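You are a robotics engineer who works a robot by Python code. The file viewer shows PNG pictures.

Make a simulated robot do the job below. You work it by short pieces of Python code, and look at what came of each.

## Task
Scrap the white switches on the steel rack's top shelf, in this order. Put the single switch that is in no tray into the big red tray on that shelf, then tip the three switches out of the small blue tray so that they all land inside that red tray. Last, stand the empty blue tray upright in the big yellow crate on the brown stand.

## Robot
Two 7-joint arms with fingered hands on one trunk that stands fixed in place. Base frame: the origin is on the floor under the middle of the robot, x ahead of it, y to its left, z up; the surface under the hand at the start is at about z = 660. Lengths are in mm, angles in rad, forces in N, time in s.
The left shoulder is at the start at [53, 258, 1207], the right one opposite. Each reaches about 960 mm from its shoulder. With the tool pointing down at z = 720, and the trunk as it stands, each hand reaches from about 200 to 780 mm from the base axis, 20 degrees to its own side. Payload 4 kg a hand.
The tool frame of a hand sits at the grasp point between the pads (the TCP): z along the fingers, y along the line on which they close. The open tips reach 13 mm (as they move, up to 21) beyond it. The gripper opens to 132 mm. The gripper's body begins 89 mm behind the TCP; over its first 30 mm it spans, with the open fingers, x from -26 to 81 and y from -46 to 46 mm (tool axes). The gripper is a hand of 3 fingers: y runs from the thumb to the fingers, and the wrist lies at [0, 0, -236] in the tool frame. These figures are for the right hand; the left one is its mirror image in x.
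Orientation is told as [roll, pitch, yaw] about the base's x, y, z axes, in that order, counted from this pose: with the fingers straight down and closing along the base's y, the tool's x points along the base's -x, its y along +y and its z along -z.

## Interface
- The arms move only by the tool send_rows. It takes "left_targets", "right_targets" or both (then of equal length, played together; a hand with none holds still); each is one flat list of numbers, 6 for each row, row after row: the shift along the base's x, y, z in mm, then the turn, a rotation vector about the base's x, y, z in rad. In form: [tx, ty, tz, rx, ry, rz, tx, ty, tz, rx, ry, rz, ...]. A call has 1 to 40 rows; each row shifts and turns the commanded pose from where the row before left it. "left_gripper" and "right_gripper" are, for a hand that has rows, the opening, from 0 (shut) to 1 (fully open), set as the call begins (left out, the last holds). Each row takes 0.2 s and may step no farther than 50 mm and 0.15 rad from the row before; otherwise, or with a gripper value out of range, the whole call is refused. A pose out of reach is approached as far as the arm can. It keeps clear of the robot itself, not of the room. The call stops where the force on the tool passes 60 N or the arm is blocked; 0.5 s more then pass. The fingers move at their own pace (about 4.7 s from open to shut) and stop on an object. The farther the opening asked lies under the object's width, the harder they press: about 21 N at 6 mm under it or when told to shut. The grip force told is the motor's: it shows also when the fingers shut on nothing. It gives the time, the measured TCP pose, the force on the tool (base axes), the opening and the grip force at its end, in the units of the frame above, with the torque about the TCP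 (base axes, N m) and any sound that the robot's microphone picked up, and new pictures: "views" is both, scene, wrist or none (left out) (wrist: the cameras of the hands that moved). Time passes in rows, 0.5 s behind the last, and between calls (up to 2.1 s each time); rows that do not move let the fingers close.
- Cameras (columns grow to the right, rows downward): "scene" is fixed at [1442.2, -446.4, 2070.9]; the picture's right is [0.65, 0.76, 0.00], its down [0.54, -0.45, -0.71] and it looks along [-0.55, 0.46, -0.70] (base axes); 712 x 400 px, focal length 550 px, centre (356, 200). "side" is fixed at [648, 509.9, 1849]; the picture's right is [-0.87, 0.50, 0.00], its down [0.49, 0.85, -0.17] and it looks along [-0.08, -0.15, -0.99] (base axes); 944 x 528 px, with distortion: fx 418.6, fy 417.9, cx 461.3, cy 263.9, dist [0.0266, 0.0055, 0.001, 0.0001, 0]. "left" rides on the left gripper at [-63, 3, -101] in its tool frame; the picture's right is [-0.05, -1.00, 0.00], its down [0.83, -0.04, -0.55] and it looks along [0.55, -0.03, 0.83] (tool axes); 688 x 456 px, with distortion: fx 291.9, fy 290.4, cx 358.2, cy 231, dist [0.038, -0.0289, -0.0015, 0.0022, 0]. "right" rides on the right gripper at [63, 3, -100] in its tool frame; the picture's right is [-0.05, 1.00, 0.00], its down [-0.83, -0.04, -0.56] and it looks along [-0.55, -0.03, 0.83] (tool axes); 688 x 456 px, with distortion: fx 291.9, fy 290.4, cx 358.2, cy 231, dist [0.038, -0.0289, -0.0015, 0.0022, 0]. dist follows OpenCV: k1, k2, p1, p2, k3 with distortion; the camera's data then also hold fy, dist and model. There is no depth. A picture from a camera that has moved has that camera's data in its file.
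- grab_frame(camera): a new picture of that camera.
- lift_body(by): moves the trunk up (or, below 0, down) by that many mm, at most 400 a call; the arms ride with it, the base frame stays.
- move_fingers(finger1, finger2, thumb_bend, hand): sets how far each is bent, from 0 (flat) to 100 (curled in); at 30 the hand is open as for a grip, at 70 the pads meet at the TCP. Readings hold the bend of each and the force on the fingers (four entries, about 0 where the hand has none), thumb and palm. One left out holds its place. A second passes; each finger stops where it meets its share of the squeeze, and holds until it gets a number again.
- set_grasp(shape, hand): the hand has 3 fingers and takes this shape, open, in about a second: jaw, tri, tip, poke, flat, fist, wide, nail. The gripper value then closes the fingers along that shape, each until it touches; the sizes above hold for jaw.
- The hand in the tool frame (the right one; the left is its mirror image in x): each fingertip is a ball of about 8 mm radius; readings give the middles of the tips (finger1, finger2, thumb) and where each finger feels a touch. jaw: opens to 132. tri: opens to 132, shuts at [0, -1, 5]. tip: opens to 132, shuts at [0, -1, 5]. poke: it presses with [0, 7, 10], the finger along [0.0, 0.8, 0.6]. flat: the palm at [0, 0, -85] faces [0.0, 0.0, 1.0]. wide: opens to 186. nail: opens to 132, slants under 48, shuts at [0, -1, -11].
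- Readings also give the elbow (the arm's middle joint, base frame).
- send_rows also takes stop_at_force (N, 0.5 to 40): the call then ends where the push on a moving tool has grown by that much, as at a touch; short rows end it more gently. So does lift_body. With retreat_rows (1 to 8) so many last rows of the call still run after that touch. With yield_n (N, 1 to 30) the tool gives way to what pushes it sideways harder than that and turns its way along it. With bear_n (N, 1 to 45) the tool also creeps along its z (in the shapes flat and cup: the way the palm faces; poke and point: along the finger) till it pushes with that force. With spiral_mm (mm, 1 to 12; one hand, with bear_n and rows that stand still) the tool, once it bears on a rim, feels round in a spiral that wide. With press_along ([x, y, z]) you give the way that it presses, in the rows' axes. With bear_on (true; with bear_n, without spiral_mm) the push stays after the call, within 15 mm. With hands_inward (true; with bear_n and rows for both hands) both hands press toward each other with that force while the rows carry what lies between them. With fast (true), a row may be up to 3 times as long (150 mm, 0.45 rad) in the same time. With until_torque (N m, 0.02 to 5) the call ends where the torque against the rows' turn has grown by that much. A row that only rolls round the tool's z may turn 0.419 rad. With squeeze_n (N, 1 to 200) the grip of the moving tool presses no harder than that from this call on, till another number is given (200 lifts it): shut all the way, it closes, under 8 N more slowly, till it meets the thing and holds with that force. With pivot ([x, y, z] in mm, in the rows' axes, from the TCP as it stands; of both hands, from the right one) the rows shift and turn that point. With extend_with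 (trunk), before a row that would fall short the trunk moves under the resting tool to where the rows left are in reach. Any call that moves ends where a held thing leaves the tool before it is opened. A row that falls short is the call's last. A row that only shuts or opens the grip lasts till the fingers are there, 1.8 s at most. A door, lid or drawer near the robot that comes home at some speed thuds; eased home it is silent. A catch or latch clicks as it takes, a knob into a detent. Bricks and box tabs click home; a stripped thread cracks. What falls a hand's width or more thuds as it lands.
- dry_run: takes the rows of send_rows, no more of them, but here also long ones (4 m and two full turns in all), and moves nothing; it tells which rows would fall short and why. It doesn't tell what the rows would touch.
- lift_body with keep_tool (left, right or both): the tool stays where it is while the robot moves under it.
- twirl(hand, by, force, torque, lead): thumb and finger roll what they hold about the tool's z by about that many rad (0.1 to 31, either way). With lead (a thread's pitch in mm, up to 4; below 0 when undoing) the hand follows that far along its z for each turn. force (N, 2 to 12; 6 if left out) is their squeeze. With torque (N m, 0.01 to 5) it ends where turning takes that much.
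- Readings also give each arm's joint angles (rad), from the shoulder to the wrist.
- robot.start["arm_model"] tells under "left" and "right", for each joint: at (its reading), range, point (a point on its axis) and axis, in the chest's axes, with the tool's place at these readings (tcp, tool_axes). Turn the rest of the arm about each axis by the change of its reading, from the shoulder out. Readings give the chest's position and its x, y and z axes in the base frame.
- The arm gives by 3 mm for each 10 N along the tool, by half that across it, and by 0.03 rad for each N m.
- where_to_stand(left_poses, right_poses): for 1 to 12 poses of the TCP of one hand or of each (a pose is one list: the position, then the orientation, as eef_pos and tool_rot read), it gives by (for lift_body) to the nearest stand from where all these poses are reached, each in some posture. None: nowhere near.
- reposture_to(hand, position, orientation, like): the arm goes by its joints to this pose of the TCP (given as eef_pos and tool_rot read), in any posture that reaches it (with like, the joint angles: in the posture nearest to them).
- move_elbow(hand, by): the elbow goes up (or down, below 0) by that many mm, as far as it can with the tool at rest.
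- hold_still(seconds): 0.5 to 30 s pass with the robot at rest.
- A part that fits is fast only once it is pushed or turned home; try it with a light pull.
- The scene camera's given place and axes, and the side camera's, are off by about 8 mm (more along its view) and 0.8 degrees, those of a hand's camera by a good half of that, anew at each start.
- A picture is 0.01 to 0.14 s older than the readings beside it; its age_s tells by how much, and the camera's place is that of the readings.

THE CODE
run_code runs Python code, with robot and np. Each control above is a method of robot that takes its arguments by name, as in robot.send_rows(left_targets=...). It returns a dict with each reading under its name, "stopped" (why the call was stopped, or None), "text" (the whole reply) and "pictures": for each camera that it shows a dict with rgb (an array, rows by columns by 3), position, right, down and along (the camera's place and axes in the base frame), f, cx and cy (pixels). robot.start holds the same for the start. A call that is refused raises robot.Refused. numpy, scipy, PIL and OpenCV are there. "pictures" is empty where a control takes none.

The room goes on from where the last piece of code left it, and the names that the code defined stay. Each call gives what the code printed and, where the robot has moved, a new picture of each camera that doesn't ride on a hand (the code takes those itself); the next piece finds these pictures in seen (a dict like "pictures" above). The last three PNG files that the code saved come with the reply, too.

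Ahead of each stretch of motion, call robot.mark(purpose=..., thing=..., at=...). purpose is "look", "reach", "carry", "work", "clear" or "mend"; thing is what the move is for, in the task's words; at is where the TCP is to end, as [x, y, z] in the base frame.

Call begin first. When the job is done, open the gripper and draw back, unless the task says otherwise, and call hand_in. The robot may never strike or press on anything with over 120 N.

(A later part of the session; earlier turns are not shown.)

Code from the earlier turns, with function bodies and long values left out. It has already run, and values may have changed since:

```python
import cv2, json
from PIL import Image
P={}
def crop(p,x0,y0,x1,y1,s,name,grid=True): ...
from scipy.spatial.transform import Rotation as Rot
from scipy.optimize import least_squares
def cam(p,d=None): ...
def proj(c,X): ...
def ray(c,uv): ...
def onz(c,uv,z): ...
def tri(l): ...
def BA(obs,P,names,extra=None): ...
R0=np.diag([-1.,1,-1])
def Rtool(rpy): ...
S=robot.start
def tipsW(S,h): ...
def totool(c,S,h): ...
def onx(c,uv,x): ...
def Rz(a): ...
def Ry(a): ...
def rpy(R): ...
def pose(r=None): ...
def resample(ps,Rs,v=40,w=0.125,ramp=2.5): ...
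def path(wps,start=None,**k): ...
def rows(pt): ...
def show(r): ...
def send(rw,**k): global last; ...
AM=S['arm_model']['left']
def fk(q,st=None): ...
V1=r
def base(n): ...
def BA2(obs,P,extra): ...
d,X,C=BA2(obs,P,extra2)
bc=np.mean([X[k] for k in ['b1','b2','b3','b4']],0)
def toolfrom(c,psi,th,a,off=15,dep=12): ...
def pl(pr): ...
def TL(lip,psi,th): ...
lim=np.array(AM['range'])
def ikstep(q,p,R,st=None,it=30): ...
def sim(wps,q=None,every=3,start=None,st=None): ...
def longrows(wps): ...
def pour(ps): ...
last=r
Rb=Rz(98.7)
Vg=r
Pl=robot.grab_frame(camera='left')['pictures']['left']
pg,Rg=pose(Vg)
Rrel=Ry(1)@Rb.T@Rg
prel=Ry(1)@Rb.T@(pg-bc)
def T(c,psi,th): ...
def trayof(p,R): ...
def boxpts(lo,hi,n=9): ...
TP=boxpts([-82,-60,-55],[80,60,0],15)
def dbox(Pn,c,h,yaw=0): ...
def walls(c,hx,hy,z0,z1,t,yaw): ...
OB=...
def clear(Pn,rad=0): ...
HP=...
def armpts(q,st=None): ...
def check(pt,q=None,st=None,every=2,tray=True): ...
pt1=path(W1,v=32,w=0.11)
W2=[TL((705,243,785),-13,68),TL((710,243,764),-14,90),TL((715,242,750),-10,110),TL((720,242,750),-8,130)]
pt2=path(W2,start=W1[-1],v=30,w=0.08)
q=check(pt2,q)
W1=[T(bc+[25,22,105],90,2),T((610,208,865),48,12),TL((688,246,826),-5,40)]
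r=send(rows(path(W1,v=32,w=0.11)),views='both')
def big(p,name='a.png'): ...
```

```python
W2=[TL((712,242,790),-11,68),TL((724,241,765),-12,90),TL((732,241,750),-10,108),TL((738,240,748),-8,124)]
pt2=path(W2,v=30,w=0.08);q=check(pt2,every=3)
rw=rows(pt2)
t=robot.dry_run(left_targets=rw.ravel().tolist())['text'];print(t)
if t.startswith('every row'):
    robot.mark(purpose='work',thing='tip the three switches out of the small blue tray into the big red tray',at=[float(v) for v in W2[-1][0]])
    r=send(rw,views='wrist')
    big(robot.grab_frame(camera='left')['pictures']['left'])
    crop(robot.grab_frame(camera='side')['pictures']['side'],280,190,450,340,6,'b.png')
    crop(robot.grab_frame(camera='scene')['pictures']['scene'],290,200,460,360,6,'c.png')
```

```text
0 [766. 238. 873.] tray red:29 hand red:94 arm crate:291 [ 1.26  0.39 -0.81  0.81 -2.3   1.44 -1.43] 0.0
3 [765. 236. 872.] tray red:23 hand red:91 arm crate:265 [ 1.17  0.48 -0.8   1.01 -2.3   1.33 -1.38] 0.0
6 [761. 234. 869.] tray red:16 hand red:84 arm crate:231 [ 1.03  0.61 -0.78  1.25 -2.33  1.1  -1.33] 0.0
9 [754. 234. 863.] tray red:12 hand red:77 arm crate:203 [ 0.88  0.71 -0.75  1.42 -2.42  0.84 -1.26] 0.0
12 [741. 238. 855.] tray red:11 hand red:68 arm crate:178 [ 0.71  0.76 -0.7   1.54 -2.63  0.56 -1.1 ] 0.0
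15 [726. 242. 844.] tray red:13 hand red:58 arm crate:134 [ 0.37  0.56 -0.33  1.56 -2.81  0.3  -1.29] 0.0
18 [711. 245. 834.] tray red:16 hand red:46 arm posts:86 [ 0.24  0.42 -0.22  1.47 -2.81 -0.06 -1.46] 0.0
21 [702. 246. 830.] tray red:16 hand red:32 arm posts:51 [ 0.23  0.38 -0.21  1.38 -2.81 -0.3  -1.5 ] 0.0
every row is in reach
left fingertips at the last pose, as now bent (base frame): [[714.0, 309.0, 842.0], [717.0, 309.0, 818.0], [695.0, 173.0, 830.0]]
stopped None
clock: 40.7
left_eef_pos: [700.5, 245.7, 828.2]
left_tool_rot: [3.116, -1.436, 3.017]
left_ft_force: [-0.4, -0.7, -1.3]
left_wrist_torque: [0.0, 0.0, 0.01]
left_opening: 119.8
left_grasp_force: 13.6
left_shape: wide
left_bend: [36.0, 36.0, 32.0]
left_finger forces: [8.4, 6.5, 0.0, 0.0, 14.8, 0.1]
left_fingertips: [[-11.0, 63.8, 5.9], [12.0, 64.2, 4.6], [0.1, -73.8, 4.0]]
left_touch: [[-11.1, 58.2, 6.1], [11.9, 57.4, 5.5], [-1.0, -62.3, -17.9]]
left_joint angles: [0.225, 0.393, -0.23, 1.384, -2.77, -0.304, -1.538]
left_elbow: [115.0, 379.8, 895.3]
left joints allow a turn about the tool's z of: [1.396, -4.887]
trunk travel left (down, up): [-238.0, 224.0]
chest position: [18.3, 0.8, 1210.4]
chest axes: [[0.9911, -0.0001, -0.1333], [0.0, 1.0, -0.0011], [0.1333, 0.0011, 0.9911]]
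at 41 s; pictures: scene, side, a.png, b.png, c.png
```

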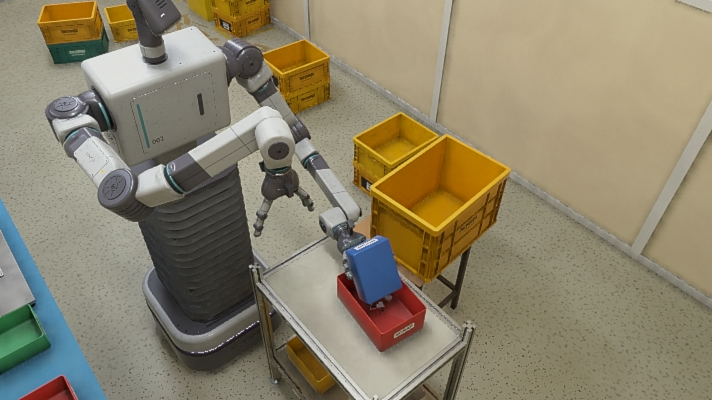

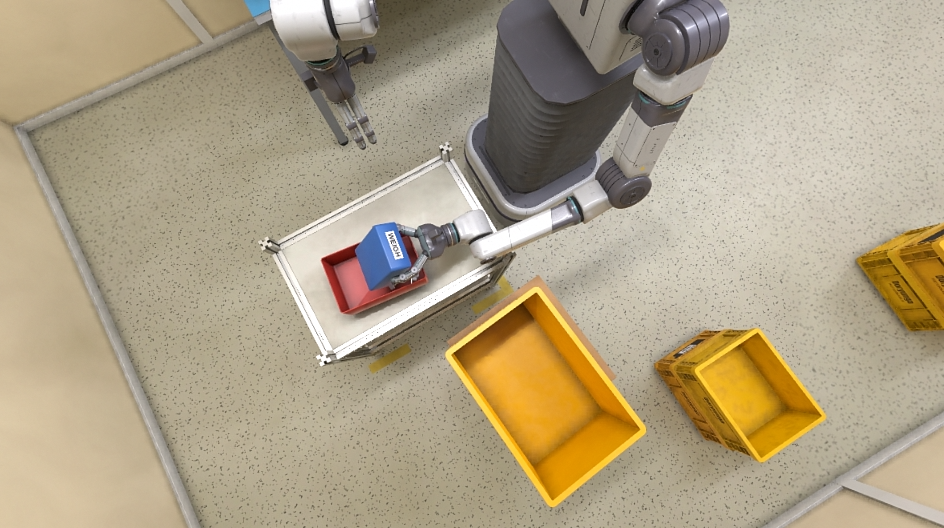

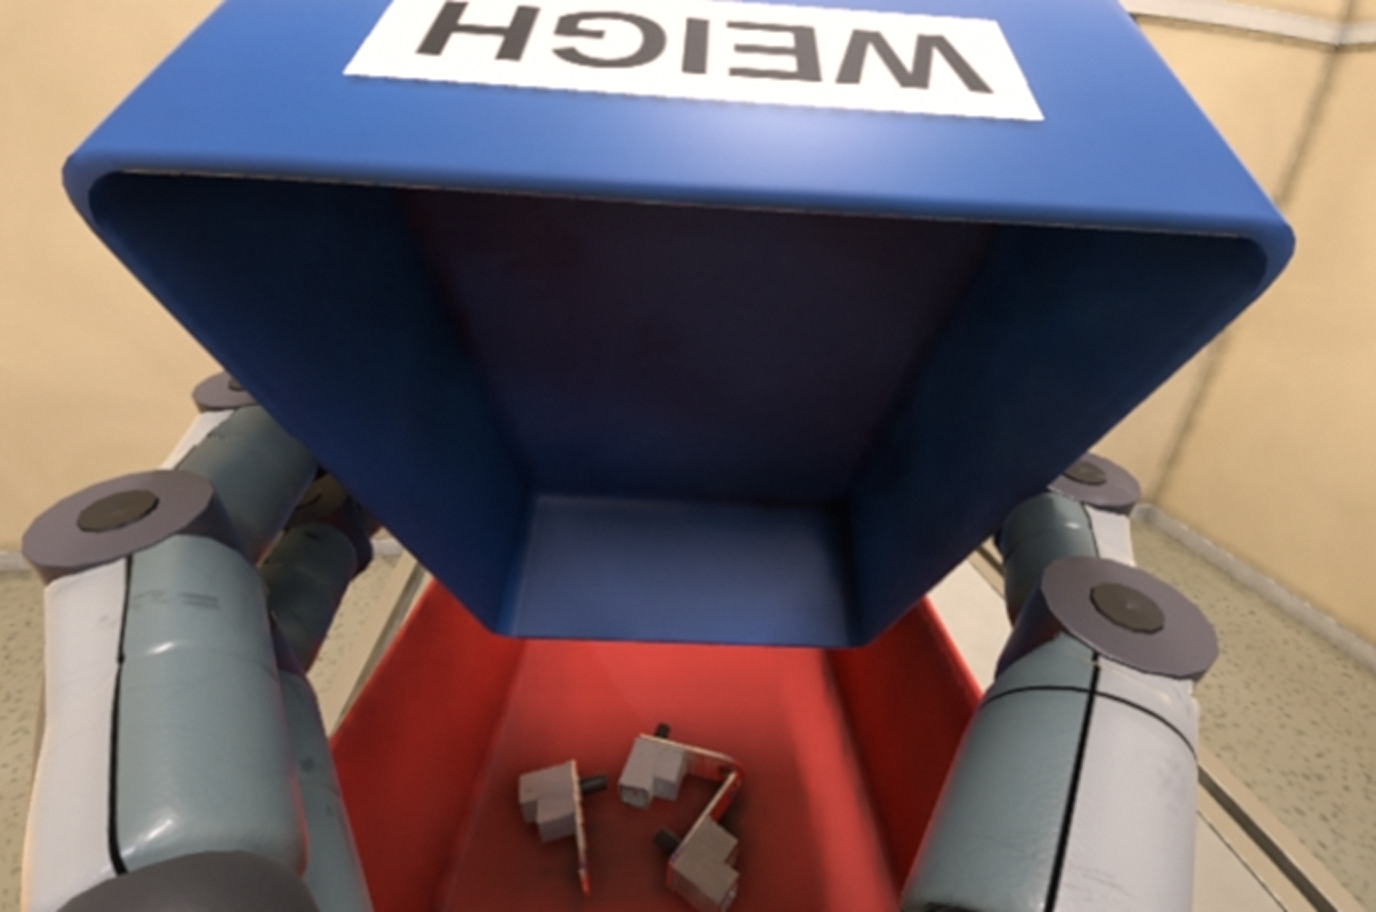

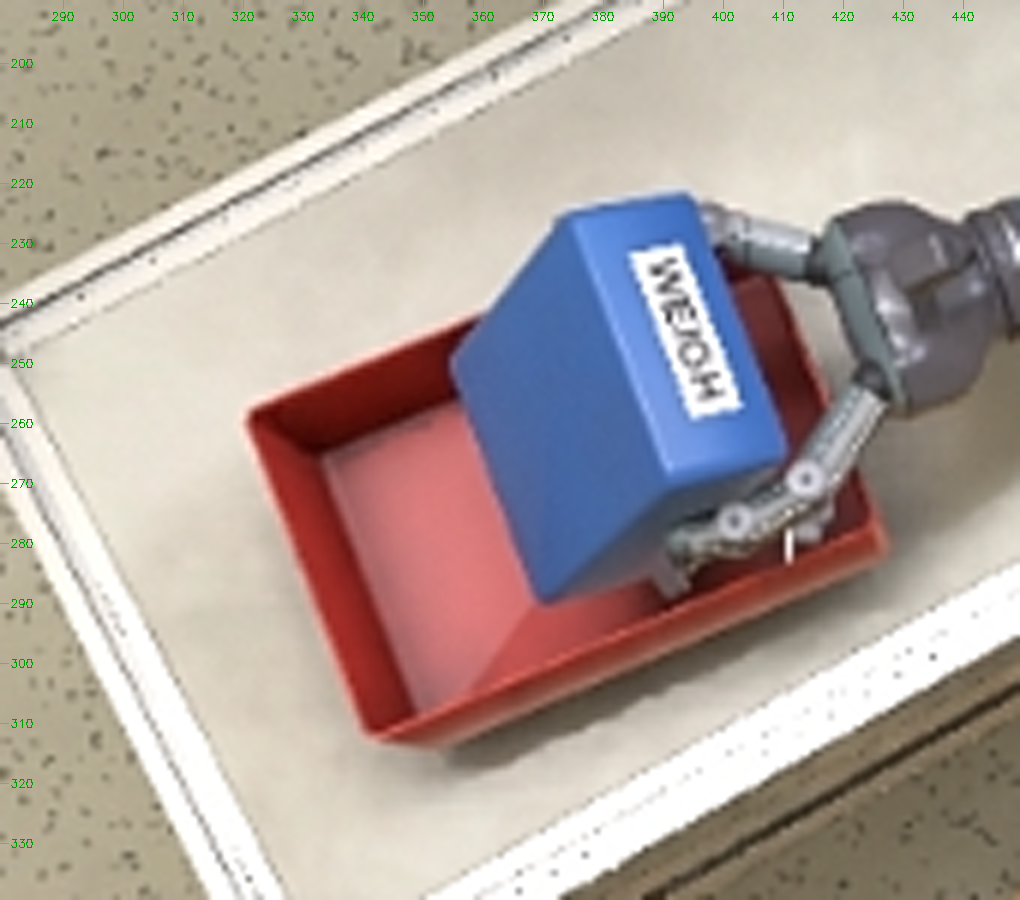

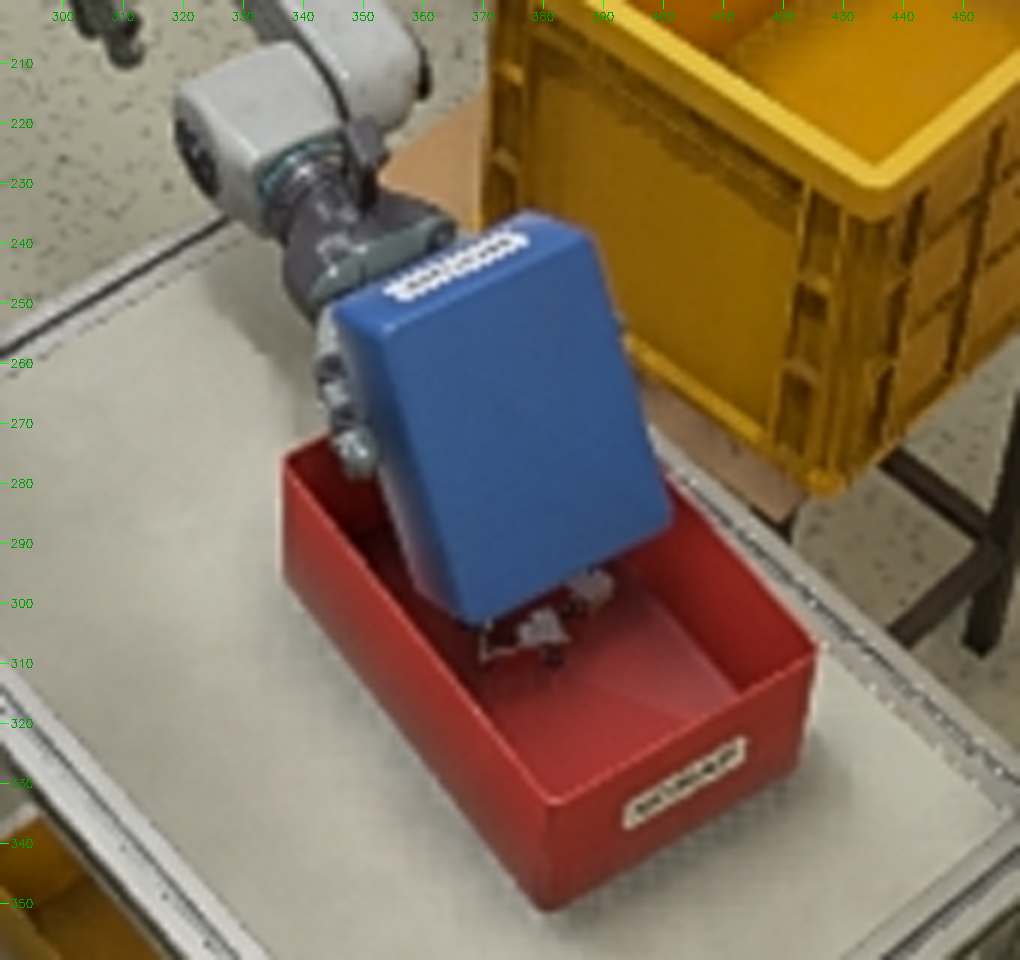

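```python
import time
def wts(w):
    w=np.array(w,float); dd=w-[53,258,1100]; az=np.degrees(np.arctan2(dd[1],dd[0]))
    R=Rz(az+45)@R0
    return robot.where_to_stand(left_poses=[pl((w+236*R[:,2],R))]).get('by')
t0=time.time()
for az,z in ((0,750),(45,750),(90,750),(45,600)):
    out=[]
    for rr in range(540,900,30):
        out.append((rr,wts([53+rr*np.cos(np.radians(az)),258+rr*np.sin(np.radians(az)),z])))
        if out[-1][1] in (None,'None'): break
    print(az,z,out,round(time.time()-t0))
```

```text
0 750 [(540, -200.0), (570, -200.0), (600, -200.0), (630, -200.0), (660, -200.0), (690, -200.0), (720, -200.0), (750, -200.0), (780, None)] 0
45 750 [(540, -200.0), (570, -200.0), (600, -200.0), (630, -200.0), (660, -200.0), (690, -200.0), (720, -200.0), (750, None)] 1
90 750 [(540, -200.0), (570, -200.0), (600, -200.0), (630, -200.0), (660, None)] 1
45 600 [(540, -200.0), (570, -200.0), (600, -200.0), (630, -200.0), (660, None)] 1
at 41 s; pictures: scene, side
```

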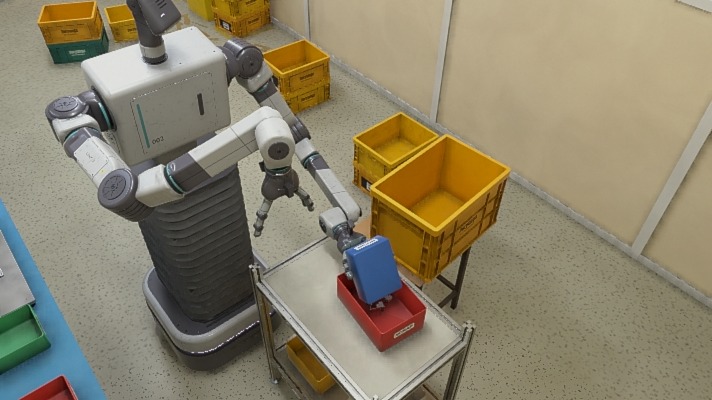

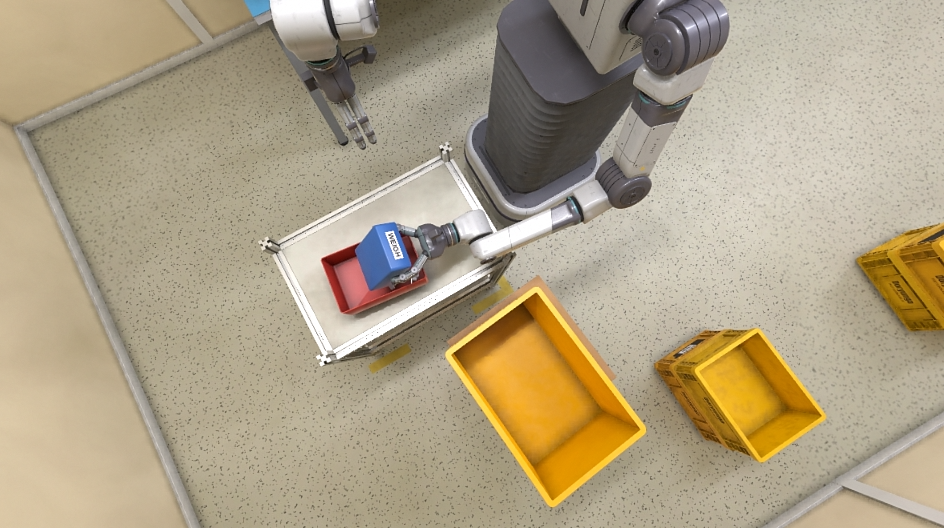

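```python
def bis(az,z,ok):
    lo,hi=420,950
    f=lambda rr:np.array([53+rr*np.cos(np.radians(az)),258+rr*np.sin(np.radians(az)),z])
    if not ok(wts(f(lo))): return None
    for _ in range(9):
        m=(lo+hi)/2
        if ok(wts(f(m))): lo=m
        else: hi=m
    return f(lo),wts(f(lo))
for nm,ok,zs in (('0',lambda b:b==0,(800,900,1000)),('low',lambda b:b is not None,(550,650,750))):
    L=[bis(az,z,ok) for az in (0,25,50,75) for z in zs];L=[l for l in L if l]
    Q=np.array([l[0] for l in L]);print([l[1] for l in L])
    s=least_squares(lambda v:np.linalg.norm(Q-v[:3],axis=1)-v[3],[53,258,1100,720]);print(nm,s.x,s.fun)
```

```text
[0.0, 0.0, 0.0, 0.0, 0.0, 0.0, 0.0, 0.0, 0.0, 0.0, 0.0, 0.0]
0 [  52.19  257.61 1203.49  584.58] [-0.09 -0.12  0.11 -0.02 -0.05  0.19 -0.08 -0.12  0.11  0.5  -0.32 -0.11]
[-200.0, -200.0, -200.0, -200.0, -200.0, -200.0, -200.0, -200.0, -200.0, -200.0, -200.0, -200.0]
low [154.18 258.45 957.49 685.37] [-0.3   0.25 -0.03  0.15 -0.31  0.27  0.38 -0.39 -0.03  0.06 -0.13  0.08]
at 41 s; pictures: scene, side
```

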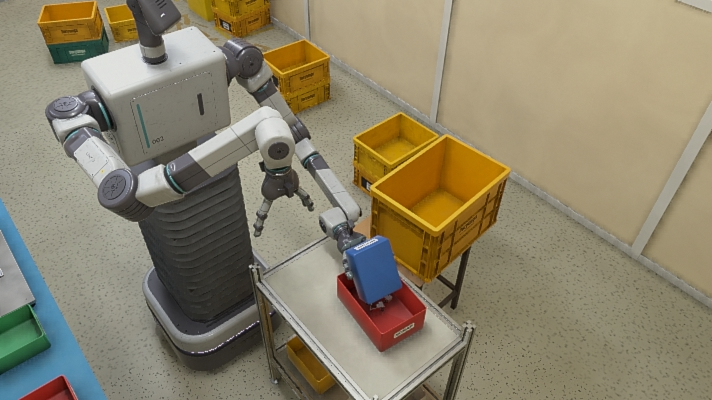

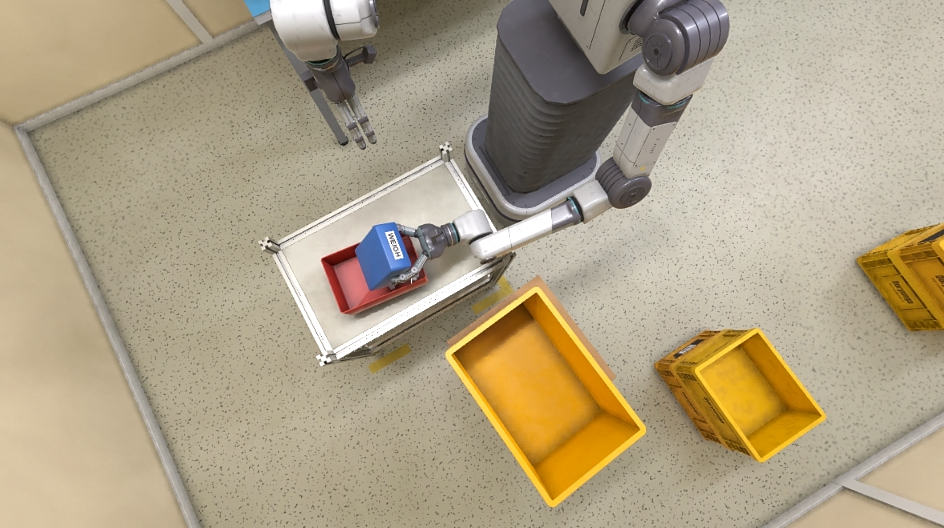

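```python
def armpts(q,st=None):
    _,_,pts,axs=fk(q,st);el,wr=pts[3],pts[5];w2=wr+62*axs[5]
    return np.vstack([np.linspace(pts[1],el,8),np.linspace(el,pts[4],5),np.linspace(pts[4],w2,14),np.linspace(w2,wr,3)])
def overlay(p,c,q,st,box,s,rad=42):
    x0,y0,x1,y1=box
    im=cv2.resize(p['rgb'][y0:y1,x0:x1],None,fx=s,fy=s,interpolation=cv2.INTER_CUBIC).copy()
    for a in armpts(q,st)[8:]:
        u=proj(c,a)[0];z=(c['R']@(a-c['t']))[2]
        cv2.circle(im,tuple(((u-[x0,y0]+.5)*s).astype(int).tolist()),int(rad*c['K'][0,0]/z*s),(255,0,0),1)
    pp,RR=pose(st)
    for u in proj(c,pp+HP@RR.T): cv2.circle(im,tuple(((u-[x0,y0]+.5)*s).astype(int).tolist()),1,(0,200,0),-1)
    return im
Image.fromarray(overlay(P['side'],C['side'],S['left_joint angles'],S,(510,130,860,310),4)).save('a.png')
Image.fromarray(overlay(P['scene'],C['scene'],S['left_joint angles'],S,(290,0,430,130),7)).save('b.png')
Image.fromarray(overlay(seen['scene'],C['scene'],last['left_joint angles'],last,(270,100,410,290),6)).save('c.png')
```

```text
at 41 s; pictures: a.png, b.png, c.png
```

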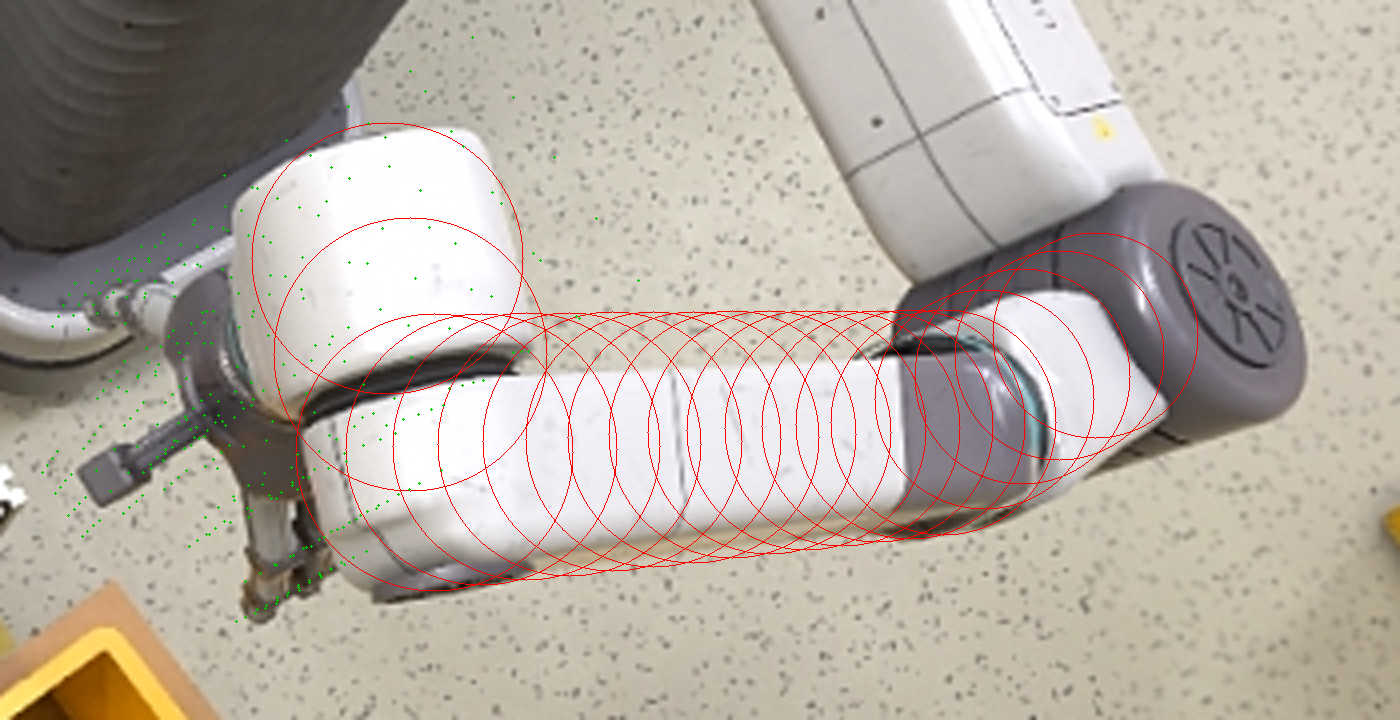

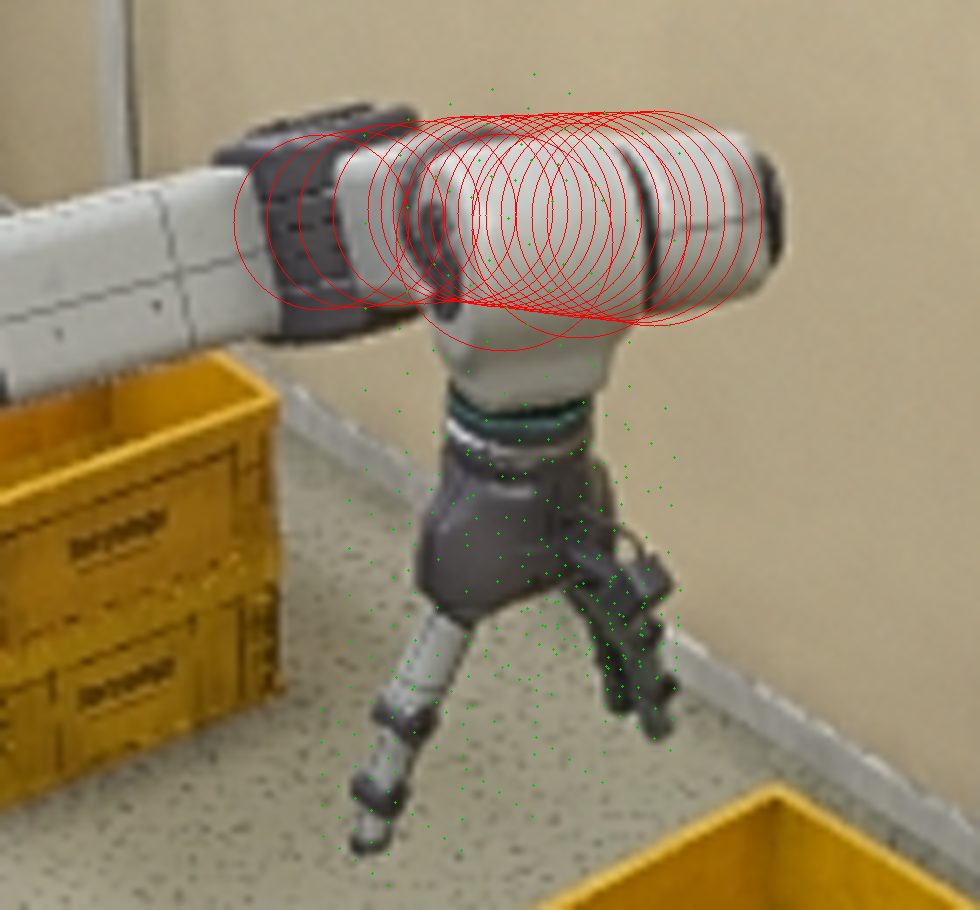

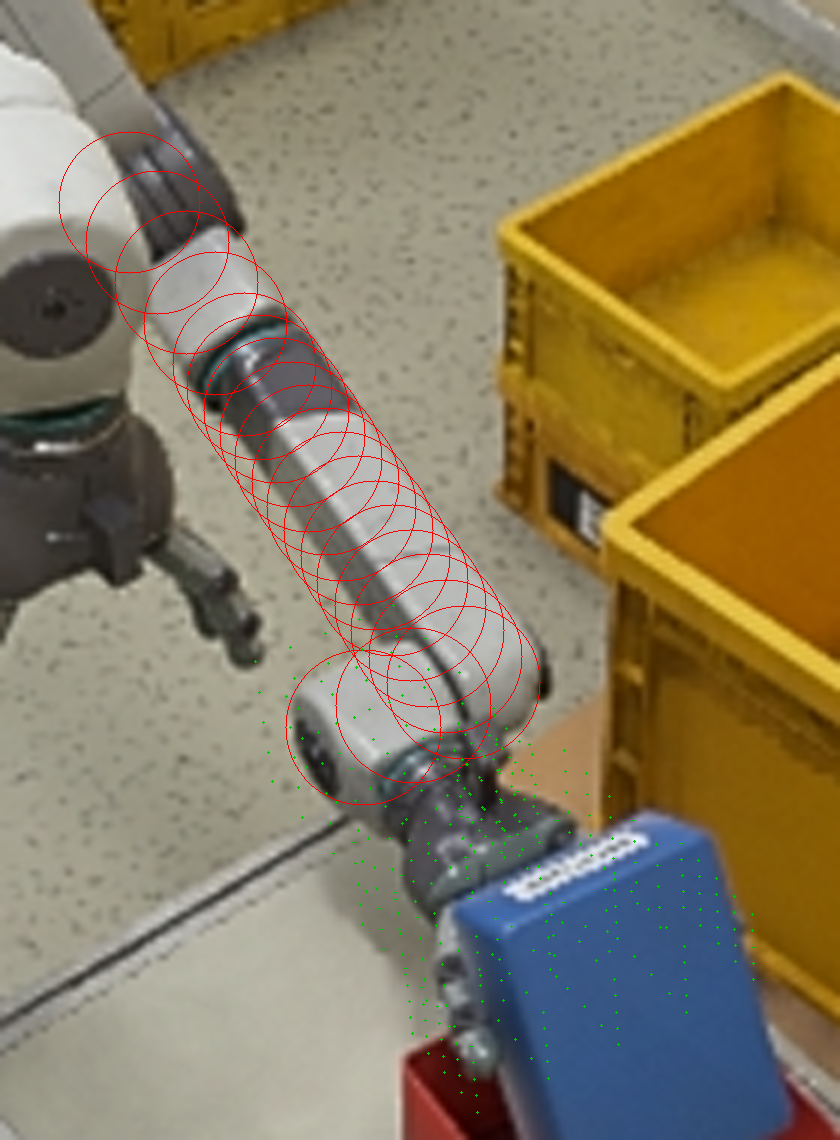

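```python
def armpts(q,st=None):
    _,_,pts,axs=fk(q,st);el,wr=pts[3],pts[5];w2=wr+70*axs[5]
    return np.vstack([np.linspace(pts[1],el,8),np.linspace(el,pts[4],5),np.linspace(pts[4],w2,24),np.linspace(w2,wr,3)])
def stand(f):
    Rc=Ry(7.6+8*f);sh=np.array([53+101*f,257,1205-247*f])
    return {'chest axes':Rc.T,'chest position':sh-Rc@np.array(AM['point'][1])}
def swivel(q,st):
    _,_,pts,_=fk(q,st);u=pts[5]-pts[1];u/=np.linalg.norm(u);o=np.cross([0,0,1],u);o/=np.linalg.norm(o);up=np.cross(u,o)
    e=pts[3]-pts[1];return np.arctan2(e@up,e@o)
def iksw(p,R,sw,st,q0):
    def f(q):
        pp,RR,_,_=fk(q,st);return np.r_[(pp-p)/100,Rot.from_matrix(R@RR.T).as_rotvec()*3,(swivel(q,st)-sw)*.3]
    s=least_squares(f,np.clip(q0,lim[:,0]+.1,lim[:,1]-.1),bounds=(lim[:,0]+.03,lim[:,1]-.03),max_nfev=25);return s.x,np.linalg.norm(s.fun[:6])
for V in (S,V1,Vg,last): print(np.degrees(swivel(V['left_joint angles'],V)))
CC=np.array([527.5,728.4,0]);RC=Rz(5.9)
t0=time.time()
for rel in (45,60,75,90):
    hx=82*np.cos(np.radians(rel))+60*np.sin(np.radians(rel));hy=82*np.sin(np.radians(rel))+60*np.cos(np.radians(rel))
    cx={45:-12,60:5,75:20,90:25}[rel]
    c=CC+RC@[cx,-205+hy+22,555];p,R=T(c,rel+5.9,0)
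    for f in (.65,.8,.95):
        st=stand(f);o=[];q=np.array([1.3,1.2,-.8,.9,-2,1.5,-.7])
        for sw in (-30,0,30,60):
            q,e=iksw(p,R,np.radians(sw),st,q);o.append((sw,clear(armpts(q,st),40)['crate'],round(e,2)))
        pts=fk(q,st)[2]
        print(rel,f,c.round(),'hand',clear(p+HP@R.T)['crate'],'reach',round(np.linalg.norm(pts[5]-pts[1])),[(a,b,float(e)) for a,b,e in o],q)
print(time.time()-t0)
```

```text
-15.49551697416354
-16.11039252898619
-50.584195102989206
-55.594373346359916
45 0.65 [524. 645. 555.] hand -2 reach 716 [(-30, -3, 0.16), (0, 5, 0.15), (30, 12, 0.15), (60, 14, 0.15)] [ 1.14  0.79 -0.12  0.06 -2.52  1.61 -1.55]
45 0.8 [524. 645. 555.] hand -2 reach 715 [(-30, -18, 0.0), (0, 4, 0.01), (30, 9, 0.03), (60, 7, 0.04)] [ 1.2   0.83 -0.24  0.06 -2.44  1.69 -1.56]
45 0.95 [524. 645. 555.] hand -2 reach 689 [(-30, -42, 0.0), (0, -9, 0.0), (30, 26, 0.0), (60, 28, 0.0)] [ 1.74  1.09 -2.54  0.64 -0.56  1.45 -1.44]
60 0.65 [541. 647. 555.] hand 10 reach 716 [(-30, 9, 0.21), (0, 8, 0.21), (30, 5, 0.2), (60, 6, 0.2)] [ 1.11  0.81  0.01  0.06 -2.52  1.58 -1.33]
60 0.8 [541. 647. 555.] hand 10 reach 715 [(-30, -19, 0.02), (0, -9, 0.01), (30, -1, 0.01), (60, 0, 0.02)] [ 1.18  0.84 -0.09  0.06 -2.46  1.66 -1.34]
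60 0.95 [541. 647. 555.] hand 10 reach 695 [(-30, -41, 0.0), (0, -12, 0.0), (30, 19, 0.0), (60, 28, 0.01)] [ 1.7   1.09 -2.54  0.59 -0.42  1.43 -1.26]
75 0.65 [556. 643. 555.] hand 23 reach 715 [(-30, -2, 0.16), (0, -3, 0.16), (30, -4, 0.15), (60, -4, 0.15)] [ 1.09  0.81  0.11  0.06 -2.49  1.54 -1.11]
75 0.8 [556. 643. 555.] hand 23 reach 715 [(-30, -28, 0.0), (0, -12, 0.02), (30, -10, 0.03), (60, -9, 0.03)] [ 1.15  0.85  0.02  0.06 -2.44  1.63 -1.12]
75 0.95 [556. 643. 555.] hand 23 reach 690 [(-30, -45, 0.0), (0, -20, 0.0), (30, 10, 0.0), (60, 18, 0.01)] [ 1.72  1.14 -2.54  0.66 -0.35  1.35 -1.04]
90 0.65 [563. 631. 555.] hand 29 reach 715 [(-30, -30, 0.0), (0, -19, 0.01), (30, -18, 0.02), (60, -17, 0.03)] [ 1.05  0.81  0.17  0.06 -2.44  1.5  -0.9 ]
90 0.8 [563. 631. 555.] hand 29 reach 689 [(-30, -44, 0.0), (0, -26, 0.0), (30, -2, 0.0), (60, 7, 0.0)] [ 1.62  1.12 -2.54  0.7  -0.19  1.19 -0.86]
90 0.95 [563. 631. 555.] hand 29 reach 668 [(-30, -47, 0.0), (0, -36, 0.0), (30, -6, 0.0), (60, 2, 0.01)] [ 1.82  1.24 -2.54  0.85 -0.38  1.19 -0.78]
1.8381359577178955
at 41 s; pictures: none, as the robot has not moved
```

```python
ang=np.linspace(0,2*np.pi,16,endpoint=False)
HP=np.vstack([boxpts([-22,-92,-50],[22,88,13],5),boxpts([-28,-62,-138],[28,62,-50],5),boxpts([-85,-12,-122],[-28,12,-89],4)]+[np.c_[40*np.cos(ang),40*np.sin(ang),np.full(16,z)] for z in (-140,-170,-200,-236)])
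TPs=boxpts([-82,-60,-55],[80,60,0],2)
def cl(Pn,rad=0): return float(min(dbox(Pn,*b).min() for b in OB['crate'])-rad)
from scipy.optimize import minimize
def opt(rel,swd,th=0):
    def parts(v):
        q=v[:7];st=stand(v[9]);c=CC+RC@[v[7]*100,v[8]*100,557+80*np.sin(np.radians(abs(th)))];p,R=T(c,rel+5.9,th);return q,st,c,p,R
    def eq(v):
        q,st,c,p,R=parts(v);pp,RR,_,_=fk(q,st);return np.r_[(pp-p)/100,Rot.from_matrix(R@RR.T).as_rotvec(),swivel(q,st)-np.radians(swd)]
    def cs(v):
        q,st,c,p,R=parts(v);c,Rt=trayof(p,R)
        return np.array([dbox(Pn,*b).min()-rad for Pn,rad in ((c+TPs@Rt.T,-10),(p+HP@R.T,-10),(armpts(q,st),40)) for b in OB['crate']])
    c0=[0.1,-0.9 if 0<rel<180 else 0.0]
    st=stand(.9);p,R=T(CC+RC@[c0[0]*100,c0[1]*100,557],rel+5.9,0)
    q,e=iksw(p,R,np.radians(swd),st,np.array([1.3,1.2,-1.2,.9,-1.6,1.5,np.radians(rel-120)]))
    s=minimize(lambda v:-v[10],np.r_[q,c0,.9,0],method='SLSQP',bounds=[(a+.12,b-.12) for a,b in lim[:3]]+[(.4,2)]+[(a+.12,b-.12) for a,b in lim[4:]]+[(-.7,.7),(-1.3,1.3),(0,1),(-1,1)],
      constraints=[dict(type='eq',fun=eq),dict(type='ineq',fun=lambda v:cs(v)/100-v[10])],options=dict(maxiter=40))
    return s.x,np.linalg.norm(eq(s.x))
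t0=time.time()
for rel in (-50,-35,30,45,60,75,90,225,240,255,270,285):
    for sw in (0,45):
        v,e=opt(rel,sw);print(rel,sw,'clear',round(v[10]*100),'c',v[7:9]*100,'f',round(v[9],2),v[:7],round(e,3))
print(time.time()-t0)
```

```text
-50 0 clear 33 c [-12.84 -21.79] f 0.52 [ 0.99  0.86 -0.82  0.5  -2.34  1.38 -2.7 ] 0.0
-50 45 clear 33 c [-12.83   1.87] f 0.78 [ 1.75  1.04 -2.44  0.78 -1.31  1.15 -2.59] 0.0
-35 0 clear 22 c [-21.25  -2.19] f 0.73 [ 1.04  0.98 -0.85  0.57 -2.21  1.52 -2.52] 0.0
-35 45 clear 22 c [-21.25   4.51] f 0.81 [ 1.69  1.01 -2.43  0.65 -1.17  1.25 -2.48] 0.0
30 0 clear 15 c [ -17.2  -107.48] f 0.75 [ 1.13  0.94 -1.09  0.4  -1.63  1.65 -1.56] 0.0
30 45 clear 3 c [ -70. -130.] f 0.53 [ 1.46  0.96 -2.45  0.64 -0.59  1.29 -1.58] 0.004
45 0 clear 8 c [   7.85 -106.68] f 0.86 [ 1.19  0.99 -1.19  0.4  -1.45  1.66 -1.35] 0.0
45 45 clear 3 c [ -67.45 -130.  ] f 0.53 [ 1.44  1.   -2.45  0.65 -0.47  1.26 -1.42] 0.0
60 0 clear 4 c [  35.44 -110.36] f 0.93 [ 1.24  1.02 -1.29  0.4  -1.27  1.62 -1.13] 0.0
60 45 clear 5 c [ -54.62 -130.  ] f 0.53 [ 1.42  1.03 -2.45  0.66 -0.35  1.23 -1.25] 0.0
75 0 clear 3 c [  62.02 -129.3 ] f 0.89 [ 1.24  1.   -1.38  0.4  -1.09  1.52 -0.89] 0.0
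75 45 clear -3 c [ -34.33 -130.  ] f 0.54 [ 1.41  1.05 -2.45  0.67 -0.23  1.17 -1.08] 0.0
90 0 clear 0 c [  70. -130.] f 0.79 [ 1.17  0.99 -1.39  0.4  -0.96  1.39 -0.69] 0.0
90 45 clear -9 c [  -8.09 -130.  ] f 0.53 [ 1.4   1.05 -2.45  0.68 -0.12  1.09 -0.9 ] 0.0
225 0 clear -31 c [-37.16 -68.95] f 1.0 [ 2.47  2.   -2.45  1.79 -2.26  1.06  2.54] 0.0
225 45 clear 30 c [ 14.41 -53.23] f 0.89 [-0.48  1.85 -0.06  1.51 -1.85  0.56  2.86] 0.0
240 0 clear 18 c [ 34.34 -48.01] f 0.15 [ 0.75  0.79 -0.76  0.54 -2.38  0.76  2.59] 0.0
240 45 clear 40 c [ 11.89 -12.68] f 0.4 [ 1.43  1.1  -2.18  0.92 -1.69  0.55  2.88] 0.005
255 0 clear 27 c [ 28.26 -27.96] f 0.2 [ 0.82  0.76 -0.72  0.46 -2.47  0.87  2.79] 0.0
255 45 clear 8 c [-42.19  94.43] f 0.78 [-1.03  1.76  0.4   1.08 -1.6   0.65  2.88] 0.001
270 0 clear 28 c [28.4  31.74] f 0.41 [ 0.92  0.82 -0.63  0.4  -2.5   1.01  2.88] 0.0
270 45 clear 47 c [ 8.73 69.1 ] f 0.46 [ 1.3   0.92 -2.23  0.4  -1.19  0.77  2.88] 0.0
285 0 clear 3 c [ 66.87 130.  ] f 1.0 [ 1.21  1.05 -0.67  0.4  -2.45  1.26  2.88] 0.351
285 45 clear 3 c [ 70. 130.] f 0.88 [ 1.1   1.16 -0.6   0.4  -2.36  1.23  2.88] 1.535
5.885977268218994
at 41 s; pictures: none, as the robot has not moved
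```

```python
for rel in (-45,-50,-55,-60,-65):
    for sw in (-45,-20,0):
        v,e=opt(rel,sw);print(rel,sw,'clear',round(v[10]*100),'c',v[7:9]*100,'f',round(v[9],2),v[:7],round(e,3))
```

```text
-45 -45 clear -24 c [ -34.64 -130.  ] f 0.61 [ 0.32  0.75  0.13  1.37 -2.74  1.89 -2.49] 0.572
-45 -20 clear 22 c [-11.37 -64.06] f 0.46 [ 0.89  0.71 -0.36  0.52 -2.74  1.48 -2.64] 0.0
-45 0 clear 29 c [-15.57 -12.82] f 0.6 [ 1.    0.92 -0.85  0.55 -2.28  1.44 -2.63] 0.0
-50 -45 clear -30 c [ -24.63 -130.  ] f 0.66 [ 0.33  0.76  0.12  1.4  -2.74  1.89 -2.56] 0.539
-50 -20 clear 21 c [ -4.65 -57.89] f 0.46 [ 0.88  0.72 -0.37  0.55 -2.74  1.46 -2.71] 0.0
-50 0 clear 33 c [-12.84 -21.79] f 0.52 [ 0.99  0.86 -0.82  0.5  -2.34  1.38 -2.7 ] 0.0
-55 -45 clear -31 c [ -13.89 -130.  ] f 0.7 [ 0.34  0.78  0.11  1.44 -2.74  1.89 -2.61] 0.522
-55 -20 clear 20 c [  2.66 -52.43] f 0.47 [ 0.87  0.73 -0.38  0.57 -2.74  1.44 -2.78] 0.0
-55 0 clear 38 c [ -9.72 -34.64] f 0.41 [ 0.98  0.76 -0.73  0.4  -2.47  1.31 -2.78] 0.0
-60 -45 clear -30 c [  -1.86 -130.  ] f 0.75 [ 0.36  0.8   0.1   1.47 -2.74  1.89 -2.64] 0.521
-60 -20 clear 19 c [  0.22 -47.99] f 0.44 [ 0.83  0.74 -0.38  0.6  -2.74  1.4  -2.84] 0.0
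-60 0 clear 38 c [ -1.77 -28.86] f 0.41 [ 0.98  0.76 -0.72  0.4  -2.49  1.27 -2.85] 0.0
-65 -45 clear -34 c [-70.   -57.33] f 1.0 [ 0.04  0.87  0.45  1.67 -2.74  1.89 -2.85] 0.403
-65 -20 clear 16 c [-23.22 -46.94] f 0.33 [ 0.73  0.74 -0.35  0.66 -2.74  1.34 -2.88] 0.0
-65 0 clear 37 c [  5.91 -25.46] f 0.45 [ 0.97  0.82 -0.82  0.5  -2.4   1.27 -2.88] 0.0
at 41 s; pictures: none, as the robot has not moved
```

```python
PSI=-46
cF=CC+RC@[-8,-38,0];print(cF)
W3=[TL((724,241,785),-11,95),T((715,265,895),-16,65),T((640,430,905),-28,32),T((555,610,885),-42,8),T(cF+[0,0,860],PSI,0)]
pt3=path(W3,v=38,w=0.11);q=check(pt3,every=2)
print(np.degrees(swivel(q,last)))
rw=rows(pt3);print(len(rw))
print(robot.dry_run(left_targets=rw.ravel().tolist())['text'])
for f,z in ((.15,825),(.3,790),(.45,755),(.55,730),(.55,680),(.55,620),(.55,557),(.55,545)):
    st=stand(f);p,R=T(cF+[0,0,z],PSI,0);q,e=ikstep(q,p,R,st);c,Rt=trayof(p,R)
    print(f,z,round(cl(c+TP@Rt.T)),round(cl(p+HP@R.T)),round(cl(armpts(q,st),40)),q,round(np.degrees(swivel(q,st))),round(e,3))
```

```text
[523.45 689.78   0.  ]
0 [700. 246. 828.] tray red:16 hand red:30 arm posts:47 [ 0.24  0.4  -0.24  1.35 -2.77 -0.32 -1.52] 0.0
2 [708. 243. 838.] tray red:15 hand red:45 arm posts:73 [ 0.25  0.42 -0.23  1.42 -2.74 -0.16 -1.54] 0.0
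4 [725. 241. 859.] tray red:17 hand red:75 arm crate:128 [ 0.3   0.45 -0.21  1.54 -2.68  0.21 -1.57] 0.0
6 [732. 240. 875.] tray red:28 hand red:89 arm crate:151 [ 0.39  0.47 -0.2   1.6  -2.63  0.56 -1.57] 0.0
8 [732. 244. 887.] tray red:35 hand red:100 arm crate:167 [ 0.51  0.51 -0.23  1.59 -2.55  0.87 -1.59] 0.0
10 [732. 254. 895.] tray red:36 hand red:110 arm crate:182 [ 0.66  0.52 -0.27  1.51 -2.48  1.13 -1.63] 0.0
12 [728. 276. 896.] tray red:38 hand red:113 arm crate:201 [ 0.8   0.53 -0.31  1.38 -2.42  1.34 -1.72] 0.0
14 [700. 332. 897.] tray red:42 hand red:115 arm crate:216 [ 0.87  0.6  -0.32  1.29 -2.35  1.54 -1.86] 0.0
16 [667. 398. 897.] tray crate:57 hand crate:110 arm crate:233 [ 0.93  0.68 -0.34  1.19 -2.31  1.7  -2.01] 0.0
18 [634. 463. 895.] tray crate:42 hand crate:105 arm crate:250 [ 0.98  0.76 -0.39  1.1  -2.33  1.81 -2.18] 0.0
20 [600. 528. 886.] tray crate:43 hand crate:93 arm crate:260 [ 1.    0.83 -0.45  1.04 -2.36  1.86 -2.36] 0.0
22 [568. 593. 873.] tray crate:60 hand crate:77 arm crate:266 [ 1.02  0.89 -0.52  0.95 -2.43  1.87 -2.54] 0.0
24 [540. 658. 854.] tray crate:50 hand crate:77 arm crate:258 [ 1.03  0.93 -0.57  0.85 -2.51  1.82 -2.69] 0.0
26 [530. 684. 845.] tray crate:40 hand crate:75 arm crate:246 [ 1.04  0.93 -0.59  0.8  -2.54  1.78 -2.75] 0.0
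-19.43645888329058
26
every row is in reach
left fingertips at the last pose, as now bent (base frame): [[583.0, 723.0, 835.0], [568.0, 738.0, 846.0], [477.0, 634.0, 842.0]]
0.15 825 29 55 215 [ 1.    0.98 -0.57  0.89 -2.5   1.8  -2.72] -19 0.0
0.3 790 29 45 181 [ 0.96  1.03 -0.55  0.97 -2.46  1.81 -2.7 ] -17 0.0
0.45 755 29 42 148 [ 0.91  1.08 -0.53  1.04 -2.41  1.82 -2.67] -16 0.0
0.55 730 29 42 126 [ 0.89  1.11 -0.52  1.08 -2.38  1.82 -2.65] -15 0.0
0.55 680 29 35 82 [ 0.85  1.06 -0.53  1.   -2.4   1.73 -2.65] -14 0.0
0.55 620 29 35 42 [ 0.84  0.97 -0.55  0.87 -2.45  1.61 -2.66] -13 0.0
0.55 557 29 34 19 [ 0.87  0.86 -0.57  0.67 -2.51  1.47 -2.69] -12 0.0
0.55 545 29 34 12 [ 0.88  0.83 -0.57  0.61 -2.53  1.44 -2.7 ] -11 0.0
at 41 s; pictures: scene, side
```

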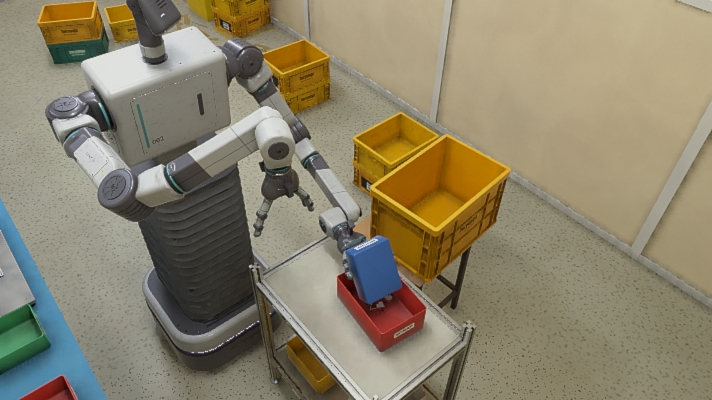

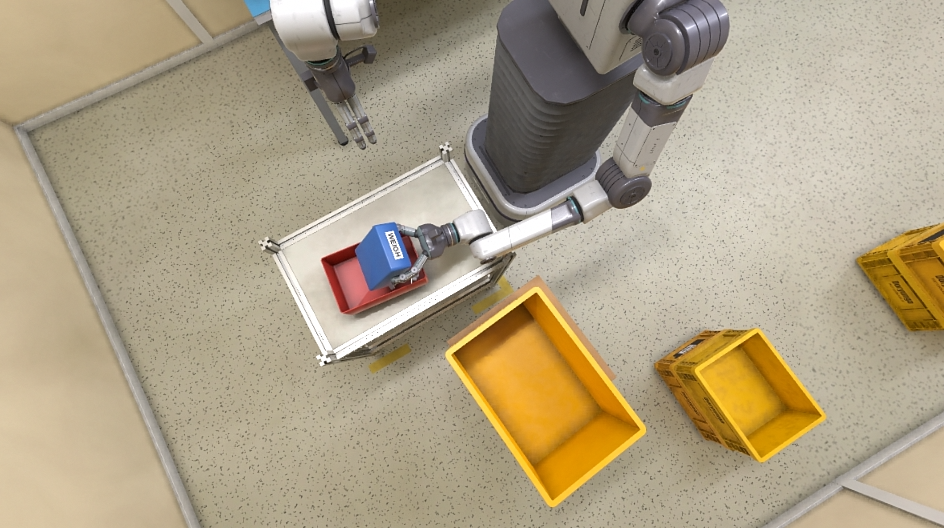

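```python
robot.mark(purpose='carry',thing='the empty blue tray, into the big yellow crate',at=[float(v) for v in T(cF+[0,0,557],PSI,0)[0]])
r=send(rw,views='wrist');V5=r
P5=robot.grab_frame(camera='left')['pictures']['left'];big(P5)
crop(robot.grab_frame(camera='side')['pictures']['side'],300,210,440,330,7,'b.png')
crop(robot.grab_frame(camera='right')['pictures']['right'],400,60,620,260,4,'c.png')
print(np.degrees(swivel(r['left_joint angles'],r)),trayof(*pose()))
```

```text
stopped None
clock: 46.3
left_eef_pos: [529.1, 685.2, 846.0]
left_tool_rot: [-0.005, 0.459, -0.803]
left_ft_force: [0.6, 0.5, -1.0]
left_wrist_torque: [-0.01, -0.02, 0.0]
left_opening: 119.8
left_grasp_force: 13.9
left_shape: wide
left_bend: [36.0, 36.0, 32.0]
left_finger forces: [8.5, 6.2, 0.1, 0.1, 14.4, 0.0]
left_fingertips: [[-11.0, 63.8, 5.9], [12.0, 64.2, 4.6], [0.1, -73.8, 4.0]]
left_touch: [[-10.4, 58.1, 5.8], [12.3, 58.5, 5.0], [-1.0, -61.8, -18.0]]
left_joint angles: [1.108, 0.998, -0.801, 0.822, -2.375, 1.751, -2.693]
left_elbow: [232.6, 531.3, 1109.6]
left joints allow a turn about the tool's z of: [0.349, -5.76]
trunk travel left (down, up): [-238.0, 224.0]
chest position: [19.0, 2.8, 1210.0]
chest axes: [[0.991, -0.0003, -0.1336], [0.0, 1.0, -0.0025], [0.1336, 0.0025, 0.991]]
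-11.859887252668425 (array([522.51, 691.08, 861.45]), array([[ 0.69,  0.72,  0.  ],
       [-0.72,  0.69,  0.  ],
       [ 0.  , -0.  ,  1.  ]]))
at 46 s; pictures: scene, side, a.png, b.png, c.png
```

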